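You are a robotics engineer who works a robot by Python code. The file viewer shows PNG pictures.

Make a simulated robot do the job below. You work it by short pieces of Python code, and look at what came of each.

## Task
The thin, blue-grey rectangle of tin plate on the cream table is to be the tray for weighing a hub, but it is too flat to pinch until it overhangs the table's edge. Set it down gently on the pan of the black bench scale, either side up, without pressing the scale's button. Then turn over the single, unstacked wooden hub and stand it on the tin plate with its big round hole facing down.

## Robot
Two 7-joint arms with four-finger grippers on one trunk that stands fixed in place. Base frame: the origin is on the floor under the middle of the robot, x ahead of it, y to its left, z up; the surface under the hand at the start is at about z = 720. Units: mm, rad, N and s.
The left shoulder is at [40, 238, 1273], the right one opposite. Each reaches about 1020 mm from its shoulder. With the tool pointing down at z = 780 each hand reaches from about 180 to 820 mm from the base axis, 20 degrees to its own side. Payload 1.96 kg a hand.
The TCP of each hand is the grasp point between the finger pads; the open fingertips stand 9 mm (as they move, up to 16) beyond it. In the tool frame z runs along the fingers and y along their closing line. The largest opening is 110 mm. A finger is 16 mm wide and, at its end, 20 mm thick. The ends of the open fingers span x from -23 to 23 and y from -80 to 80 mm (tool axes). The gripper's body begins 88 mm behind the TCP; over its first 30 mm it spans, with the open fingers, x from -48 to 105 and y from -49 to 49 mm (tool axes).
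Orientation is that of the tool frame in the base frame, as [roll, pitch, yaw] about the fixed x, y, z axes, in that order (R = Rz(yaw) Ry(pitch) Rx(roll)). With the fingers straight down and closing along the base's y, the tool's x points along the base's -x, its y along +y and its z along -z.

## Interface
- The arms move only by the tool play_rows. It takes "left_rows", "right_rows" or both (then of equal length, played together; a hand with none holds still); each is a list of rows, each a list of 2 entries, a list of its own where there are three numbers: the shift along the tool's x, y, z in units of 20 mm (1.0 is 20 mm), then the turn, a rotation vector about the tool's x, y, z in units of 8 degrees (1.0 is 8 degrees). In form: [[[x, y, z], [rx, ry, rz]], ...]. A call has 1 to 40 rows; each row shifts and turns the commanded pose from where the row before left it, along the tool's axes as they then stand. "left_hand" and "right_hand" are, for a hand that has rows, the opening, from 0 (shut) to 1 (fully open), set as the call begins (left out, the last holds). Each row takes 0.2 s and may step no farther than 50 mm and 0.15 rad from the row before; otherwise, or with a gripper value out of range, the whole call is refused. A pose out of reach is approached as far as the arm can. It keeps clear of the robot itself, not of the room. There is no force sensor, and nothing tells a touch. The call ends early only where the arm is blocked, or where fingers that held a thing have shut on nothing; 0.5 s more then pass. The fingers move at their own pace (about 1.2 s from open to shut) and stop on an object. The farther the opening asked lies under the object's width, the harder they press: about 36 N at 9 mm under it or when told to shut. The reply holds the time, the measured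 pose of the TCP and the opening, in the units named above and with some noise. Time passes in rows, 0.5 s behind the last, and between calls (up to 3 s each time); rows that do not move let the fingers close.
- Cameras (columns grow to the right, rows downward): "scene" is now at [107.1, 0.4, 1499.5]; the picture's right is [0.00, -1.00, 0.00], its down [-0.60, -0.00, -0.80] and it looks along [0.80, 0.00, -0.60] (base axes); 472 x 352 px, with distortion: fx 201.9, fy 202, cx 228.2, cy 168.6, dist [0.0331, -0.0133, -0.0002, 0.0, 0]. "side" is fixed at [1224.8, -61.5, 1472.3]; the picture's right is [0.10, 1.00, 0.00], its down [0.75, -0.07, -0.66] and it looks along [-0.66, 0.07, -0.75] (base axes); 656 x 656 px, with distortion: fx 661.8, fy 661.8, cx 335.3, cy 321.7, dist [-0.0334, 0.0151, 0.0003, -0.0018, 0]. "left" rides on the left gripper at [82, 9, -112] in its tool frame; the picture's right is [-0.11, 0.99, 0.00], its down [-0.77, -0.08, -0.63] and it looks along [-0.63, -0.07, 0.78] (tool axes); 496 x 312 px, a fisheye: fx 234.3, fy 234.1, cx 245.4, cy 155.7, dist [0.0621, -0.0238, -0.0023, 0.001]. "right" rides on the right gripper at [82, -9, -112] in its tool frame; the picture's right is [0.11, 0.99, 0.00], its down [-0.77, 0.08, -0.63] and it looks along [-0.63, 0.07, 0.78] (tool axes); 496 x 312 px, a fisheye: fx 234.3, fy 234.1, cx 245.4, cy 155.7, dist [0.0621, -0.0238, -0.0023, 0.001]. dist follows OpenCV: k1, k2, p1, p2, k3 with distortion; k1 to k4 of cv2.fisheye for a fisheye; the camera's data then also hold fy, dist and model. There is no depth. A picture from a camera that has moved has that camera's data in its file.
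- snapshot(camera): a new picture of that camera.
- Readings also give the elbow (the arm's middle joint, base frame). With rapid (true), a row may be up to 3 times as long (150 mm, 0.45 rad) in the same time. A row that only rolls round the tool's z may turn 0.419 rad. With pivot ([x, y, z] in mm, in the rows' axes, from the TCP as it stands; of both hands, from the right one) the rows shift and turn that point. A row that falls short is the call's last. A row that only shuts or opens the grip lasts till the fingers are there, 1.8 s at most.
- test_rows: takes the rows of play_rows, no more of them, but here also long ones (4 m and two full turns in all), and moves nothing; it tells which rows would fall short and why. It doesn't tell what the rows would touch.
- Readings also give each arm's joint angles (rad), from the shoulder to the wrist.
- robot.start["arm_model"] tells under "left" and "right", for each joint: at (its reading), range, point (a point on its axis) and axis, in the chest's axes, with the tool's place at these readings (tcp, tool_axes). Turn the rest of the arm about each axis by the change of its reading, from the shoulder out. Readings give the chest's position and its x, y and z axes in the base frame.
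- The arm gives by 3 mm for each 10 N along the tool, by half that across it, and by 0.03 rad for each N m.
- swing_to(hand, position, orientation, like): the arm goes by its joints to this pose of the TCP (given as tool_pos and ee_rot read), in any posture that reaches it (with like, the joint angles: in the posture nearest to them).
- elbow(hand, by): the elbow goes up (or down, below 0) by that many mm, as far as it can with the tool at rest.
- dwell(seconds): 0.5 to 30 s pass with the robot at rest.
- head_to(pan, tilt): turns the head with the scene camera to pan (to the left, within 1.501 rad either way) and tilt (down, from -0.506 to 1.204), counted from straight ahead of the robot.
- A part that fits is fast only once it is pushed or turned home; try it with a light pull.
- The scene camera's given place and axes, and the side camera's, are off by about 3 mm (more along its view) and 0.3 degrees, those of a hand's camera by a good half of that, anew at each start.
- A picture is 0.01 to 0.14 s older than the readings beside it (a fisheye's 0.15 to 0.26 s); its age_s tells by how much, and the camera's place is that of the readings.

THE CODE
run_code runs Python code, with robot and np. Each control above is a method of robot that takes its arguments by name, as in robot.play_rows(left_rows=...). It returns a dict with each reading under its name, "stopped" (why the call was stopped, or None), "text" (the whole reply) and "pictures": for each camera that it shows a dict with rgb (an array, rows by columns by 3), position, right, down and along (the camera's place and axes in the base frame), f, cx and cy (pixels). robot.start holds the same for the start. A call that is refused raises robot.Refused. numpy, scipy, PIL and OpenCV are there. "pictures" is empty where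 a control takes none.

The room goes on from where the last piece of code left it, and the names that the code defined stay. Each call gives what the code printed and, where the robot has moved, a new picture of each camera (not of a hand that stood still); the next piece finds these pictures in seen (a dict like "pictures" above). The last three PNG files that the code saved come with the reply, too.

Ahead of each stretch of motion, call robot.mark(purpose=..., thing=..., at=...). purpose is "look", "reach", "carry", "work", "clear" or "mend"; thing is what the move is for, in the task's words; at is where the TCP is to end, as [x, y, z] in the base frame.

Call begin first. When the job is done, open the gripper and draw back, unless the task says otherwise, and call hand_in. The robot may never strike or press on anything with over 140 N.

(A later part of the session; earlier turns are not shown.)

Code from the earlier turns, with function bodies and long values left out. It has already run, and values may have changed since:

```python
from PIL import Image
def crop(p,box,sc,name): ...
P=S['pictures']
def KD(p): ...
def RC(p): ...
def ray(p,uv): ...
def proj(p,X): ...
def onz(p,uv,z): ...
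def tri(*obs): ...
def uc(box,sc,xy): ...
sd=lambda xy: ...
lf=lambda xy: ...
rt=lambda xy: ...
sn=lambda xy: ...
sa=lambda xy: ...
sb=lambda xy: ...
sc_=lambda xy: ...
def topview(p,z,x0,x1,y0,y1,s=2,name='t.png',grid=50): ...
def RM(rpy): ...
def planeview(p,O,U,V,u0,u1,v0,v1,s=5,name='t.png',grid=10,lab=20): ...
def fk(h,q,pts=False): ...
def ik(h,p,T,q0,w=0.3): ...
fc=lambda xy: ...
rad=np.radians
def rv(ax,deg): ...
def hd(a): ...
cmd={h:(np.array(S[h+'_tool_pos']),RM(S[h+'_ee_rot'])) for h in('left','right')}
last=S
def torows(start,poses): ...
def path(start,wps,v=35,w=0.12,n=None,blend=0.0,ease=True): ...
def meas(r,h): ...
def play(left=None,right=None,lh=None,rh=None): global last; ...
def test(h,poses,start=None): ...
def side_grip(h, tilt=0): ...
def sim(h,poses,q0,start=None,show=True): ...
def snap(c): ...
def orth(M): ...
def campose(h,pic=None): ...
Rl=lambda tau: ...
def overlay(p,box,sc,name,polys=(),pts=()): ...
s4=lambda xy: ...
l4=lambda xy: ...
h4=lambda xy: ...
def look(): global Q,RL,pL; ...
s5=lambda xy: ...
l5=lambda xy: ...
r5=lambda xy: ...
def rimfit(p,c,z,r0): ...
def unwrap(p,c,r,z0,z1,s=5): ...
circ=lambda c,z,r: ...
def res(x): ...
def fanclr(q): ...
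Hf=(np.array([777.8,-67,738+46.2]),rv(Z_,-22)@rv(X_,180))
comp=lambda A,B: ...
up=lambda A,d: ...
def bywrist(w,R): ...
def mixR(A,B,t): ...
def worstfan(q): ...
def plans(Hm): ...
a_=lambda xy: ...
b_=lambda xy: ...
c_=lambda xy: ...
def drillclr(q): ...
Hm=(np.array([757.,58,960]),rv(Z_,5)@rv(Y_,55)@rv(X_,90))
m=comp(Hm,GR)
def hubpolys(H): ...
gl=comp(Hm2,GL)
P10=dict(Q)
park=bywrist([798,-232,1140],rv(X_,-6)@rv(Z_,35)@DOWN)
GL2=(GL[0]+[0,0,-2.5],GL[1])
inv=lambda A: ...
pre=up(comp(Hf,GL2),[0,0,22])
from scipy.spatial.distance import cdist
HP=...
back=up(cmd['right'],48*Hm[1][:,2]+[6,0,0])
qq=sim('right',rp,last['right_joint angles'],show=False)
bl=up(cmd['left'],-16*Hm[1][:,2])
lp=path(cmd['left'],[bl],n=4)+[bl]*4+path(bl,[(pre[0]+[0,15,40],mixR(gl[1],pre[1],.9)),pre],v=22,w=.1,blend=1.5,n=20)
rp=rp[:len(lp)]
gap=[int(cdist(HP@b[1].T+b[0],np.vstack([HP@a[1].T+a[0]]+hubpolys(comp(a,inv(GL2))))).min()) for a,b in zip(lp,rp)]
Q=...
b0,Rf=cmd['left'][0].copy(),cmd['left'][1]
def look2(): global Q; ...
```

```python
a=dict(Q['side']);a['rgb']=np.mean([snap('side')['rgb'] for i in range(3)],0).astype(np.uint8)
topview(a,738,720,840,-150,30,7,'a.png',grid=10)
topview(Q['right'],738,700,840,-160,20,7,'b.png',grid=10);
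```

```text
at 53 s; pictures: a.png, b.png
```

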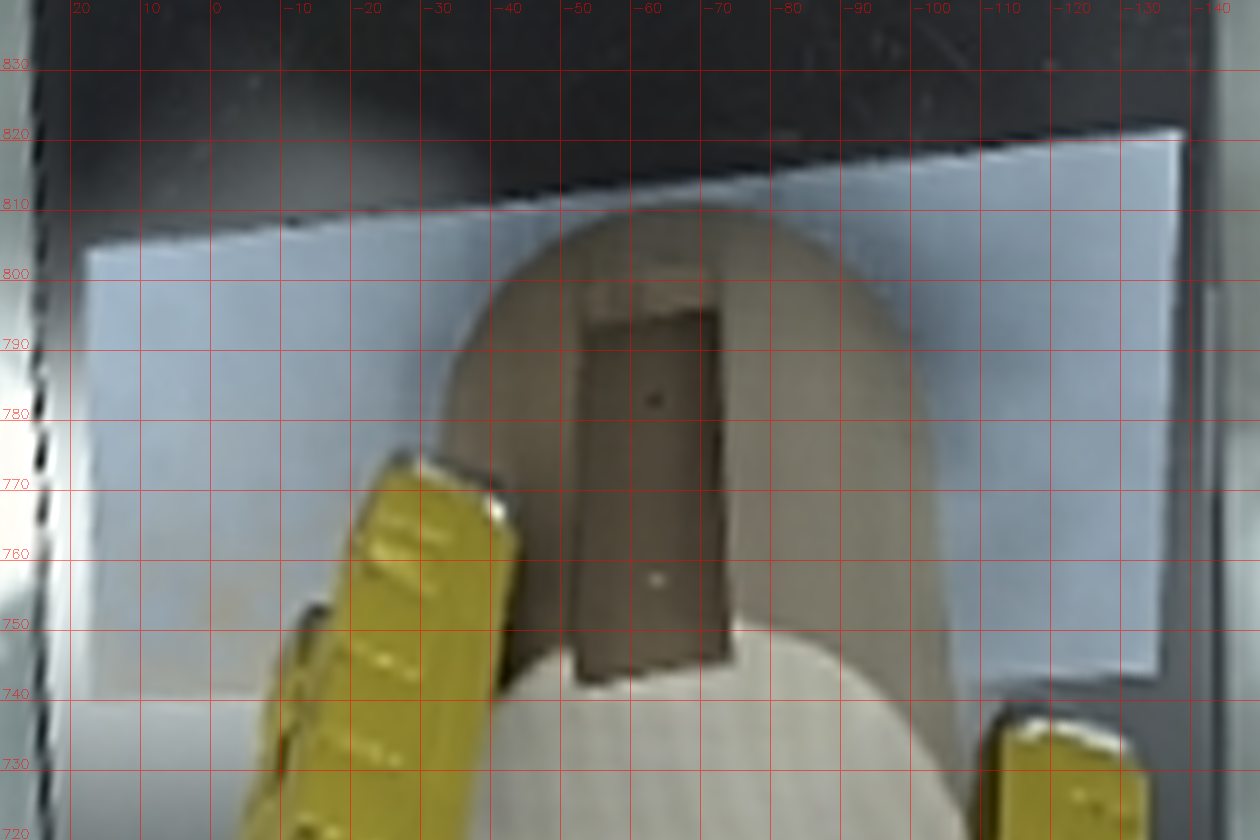

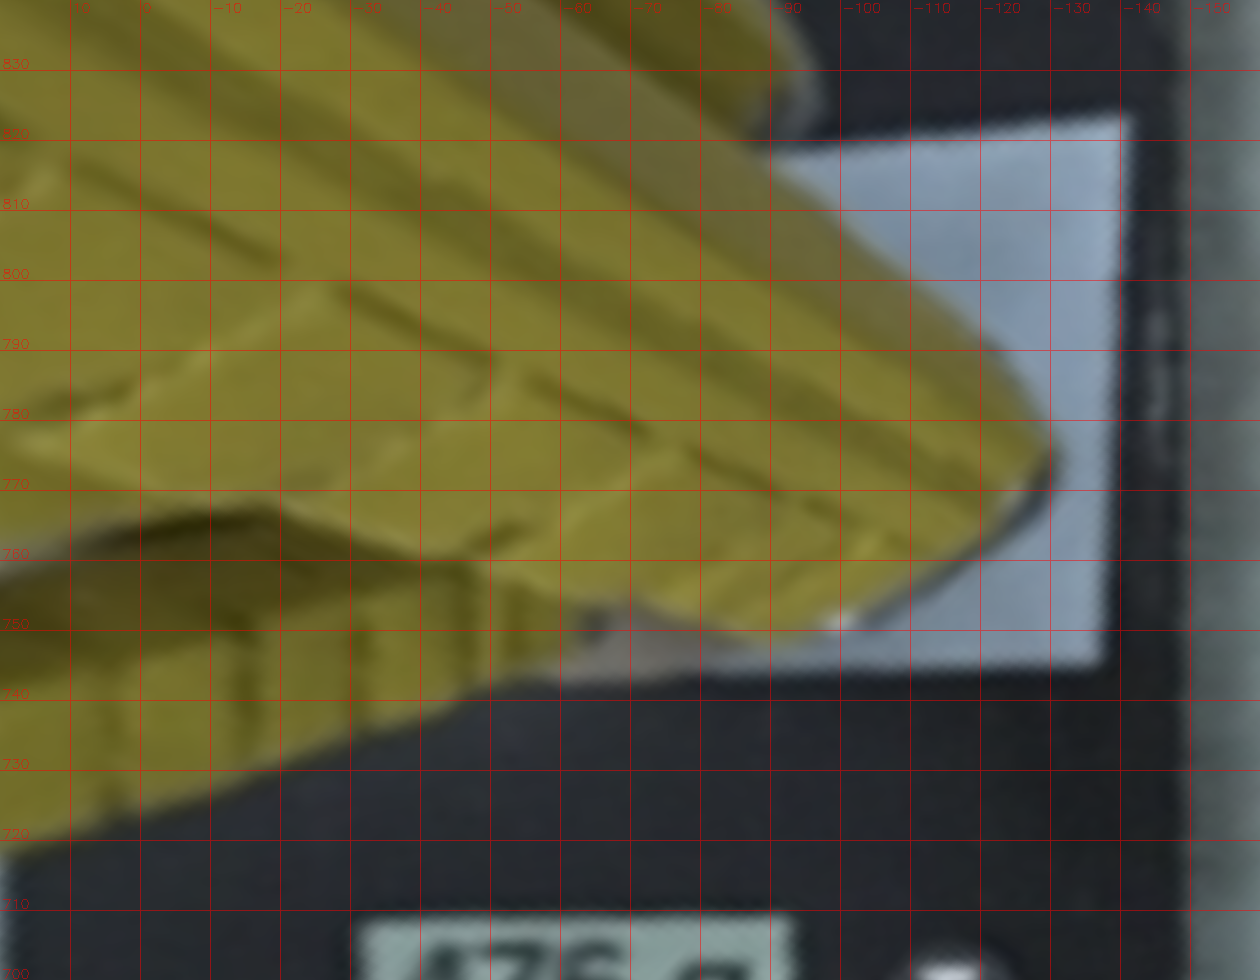

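```python
robot.mark(purpose='clear',thing='wooden hub',at=[715,70,965])
r=play(left=[cmd['left']],lh=0.95)
if not r['stopped'] and r['left_width']>95:
    r=play(left=path(cmd['left'],[up(cmd['left'],[-10,4,62]),([715,70,965],Rf)],v=32,blend=.7))
Q={c:snap(c) for c in('left','side','scene','right')}
crop(Q['side'],(220,330,400,540),5.5,'a.png')
Image.fromarray(Q['right']['rgb'][60:230,270:440]).resize((850,850),Image.BICUBIC).rotate(-122,Image.BICUBIC).save('b.png')
crop(np.vstack([P['scene']['rgb'][120:250,160:380],Q['scene']['rgb'][120:250,160:380]]),(0,0,220,260),4.5,'c.png')
```

```text
left 1 rows; at [779.5 -70.4 814.1] err [ 0.9 -0.4 -1.1] rot err deg [-0.06 -0.07  0.16] w 105.1 q [1.342, -0.087, -1.963, 0.716, -1.908, 0.972, 0.298] elbow [466.0, 168.4, 1161.1]
left 10 rows; at [714.9  68.7 965.4] err [-0.1 -1.3  0.4] rot err deg [-0.   -0.09  0.24] w 105.1 q [1.674, 0.367, -2.004, 1.508, -2.032, 1.08, 0.571] elbow [461.1, 368.2, 1303.4]
at 57 s; pictures: scene, left, side, a.png, b.png, c.png
```

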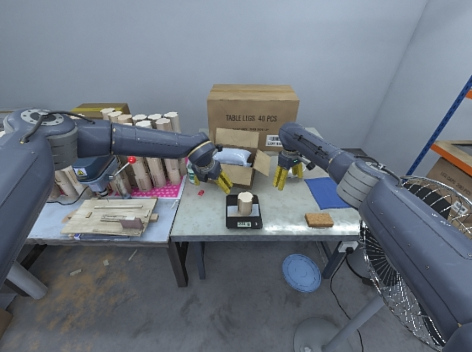

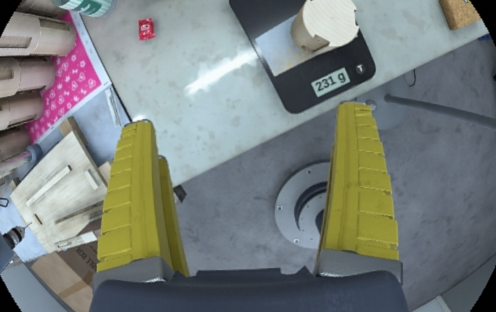

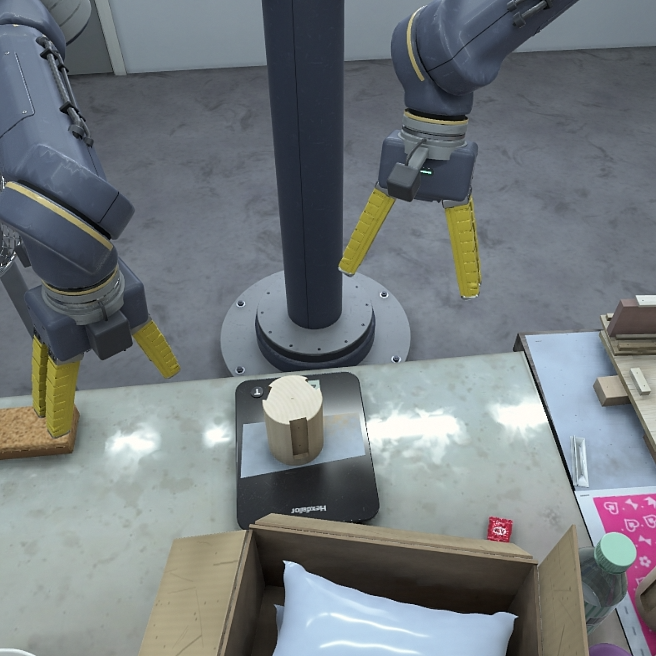

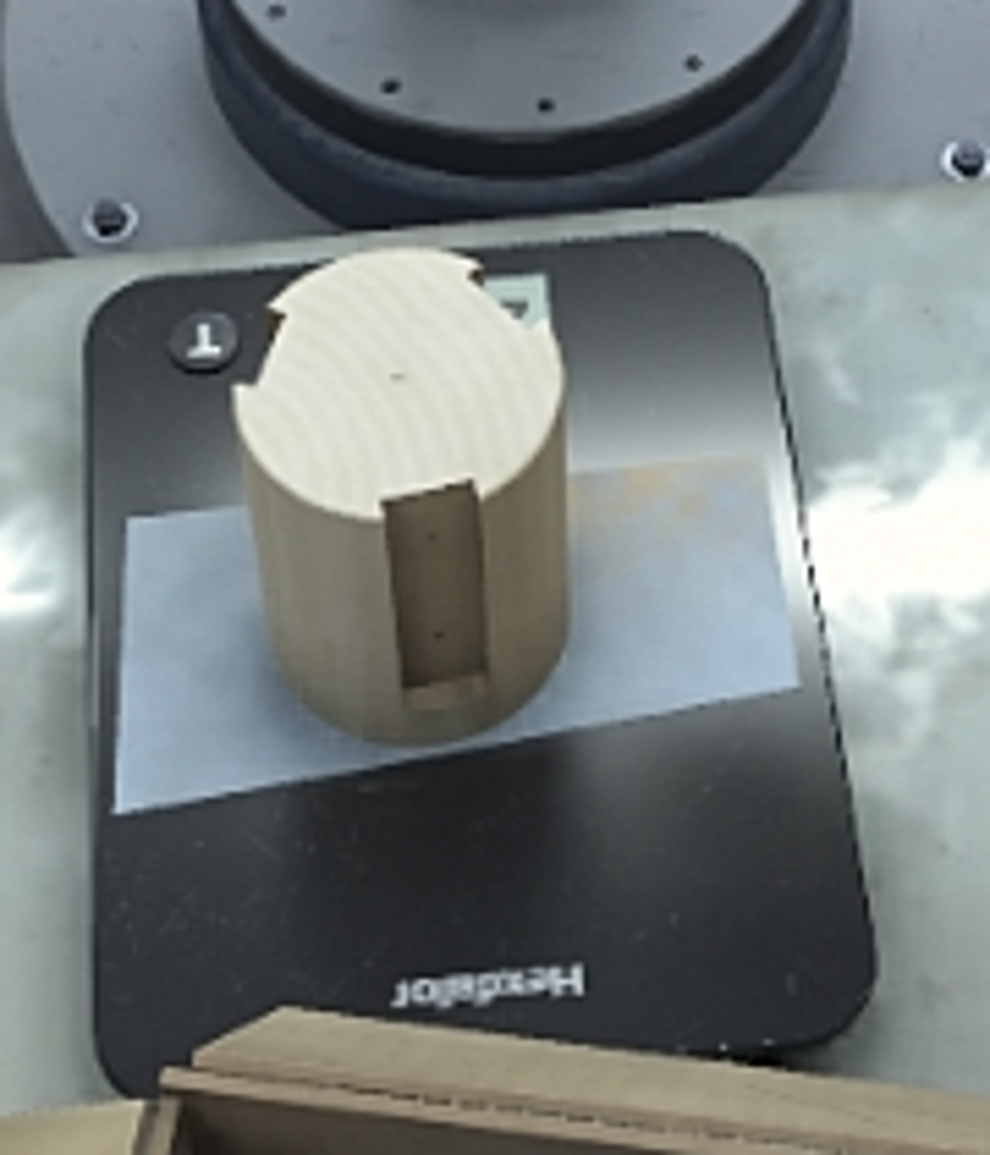

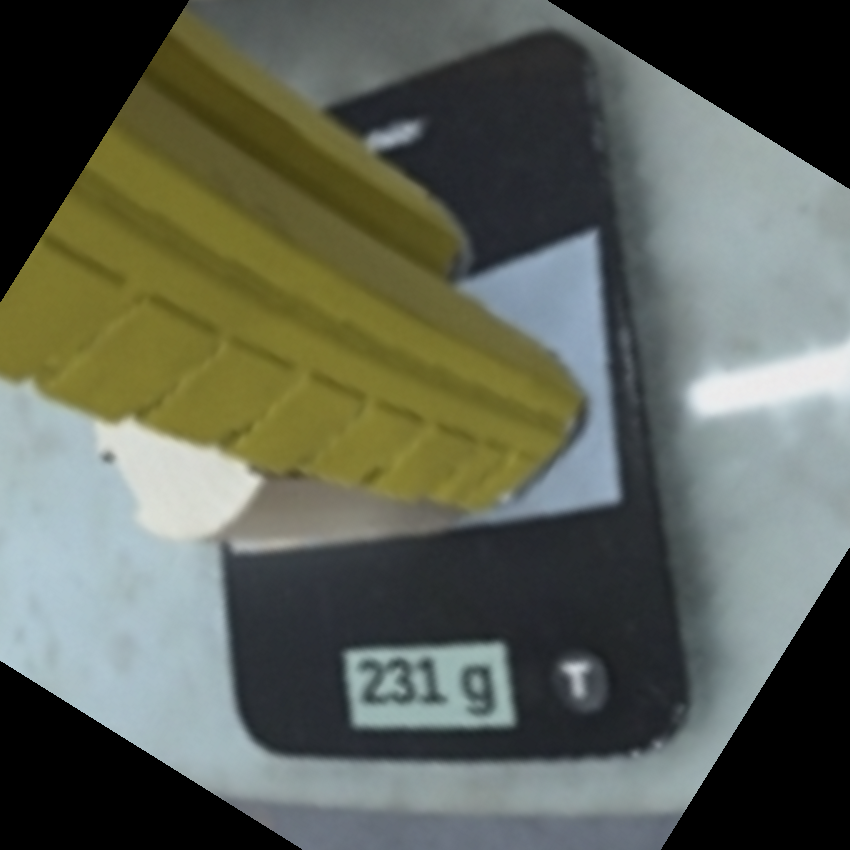

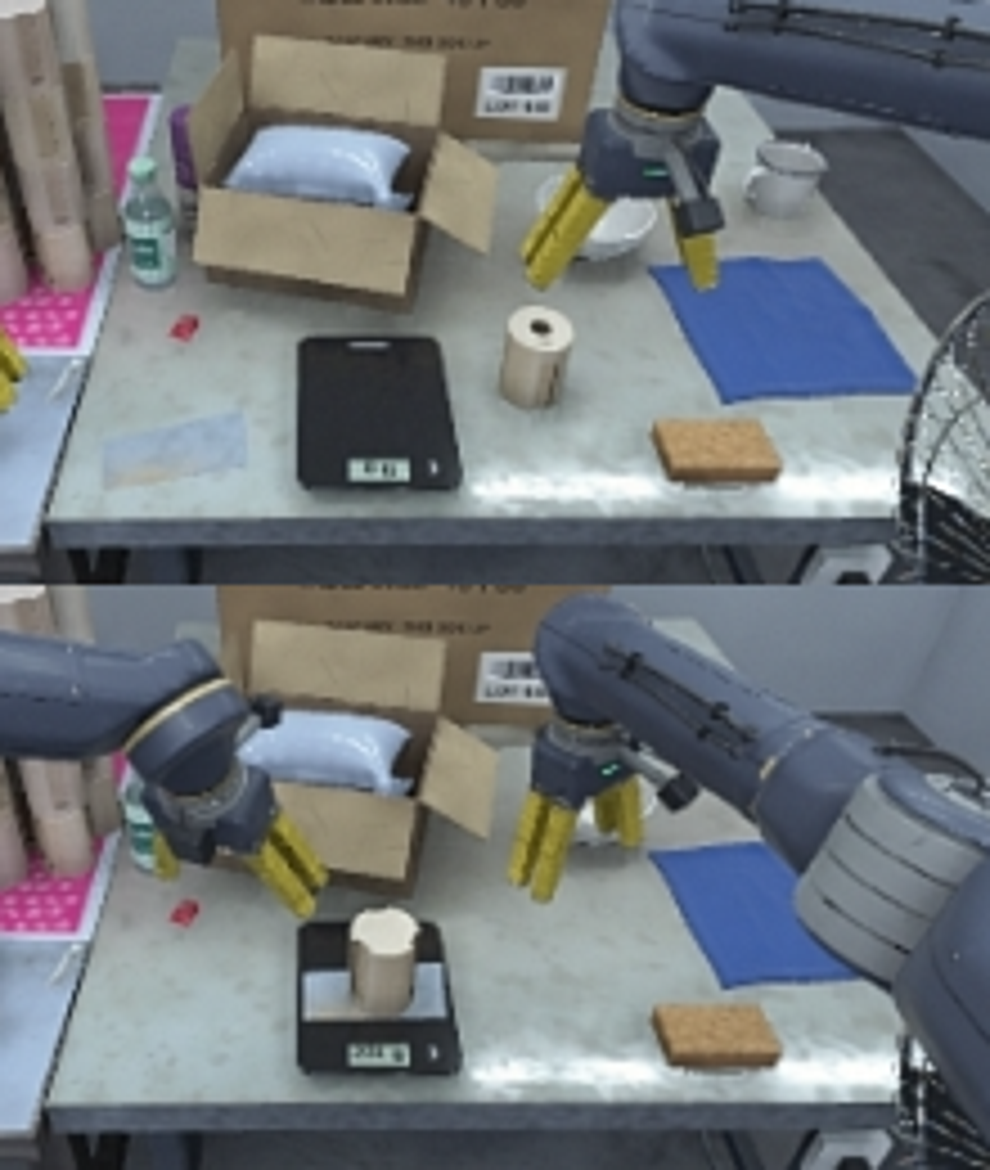

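Request:
hand_in()

```text
Handed in.
```

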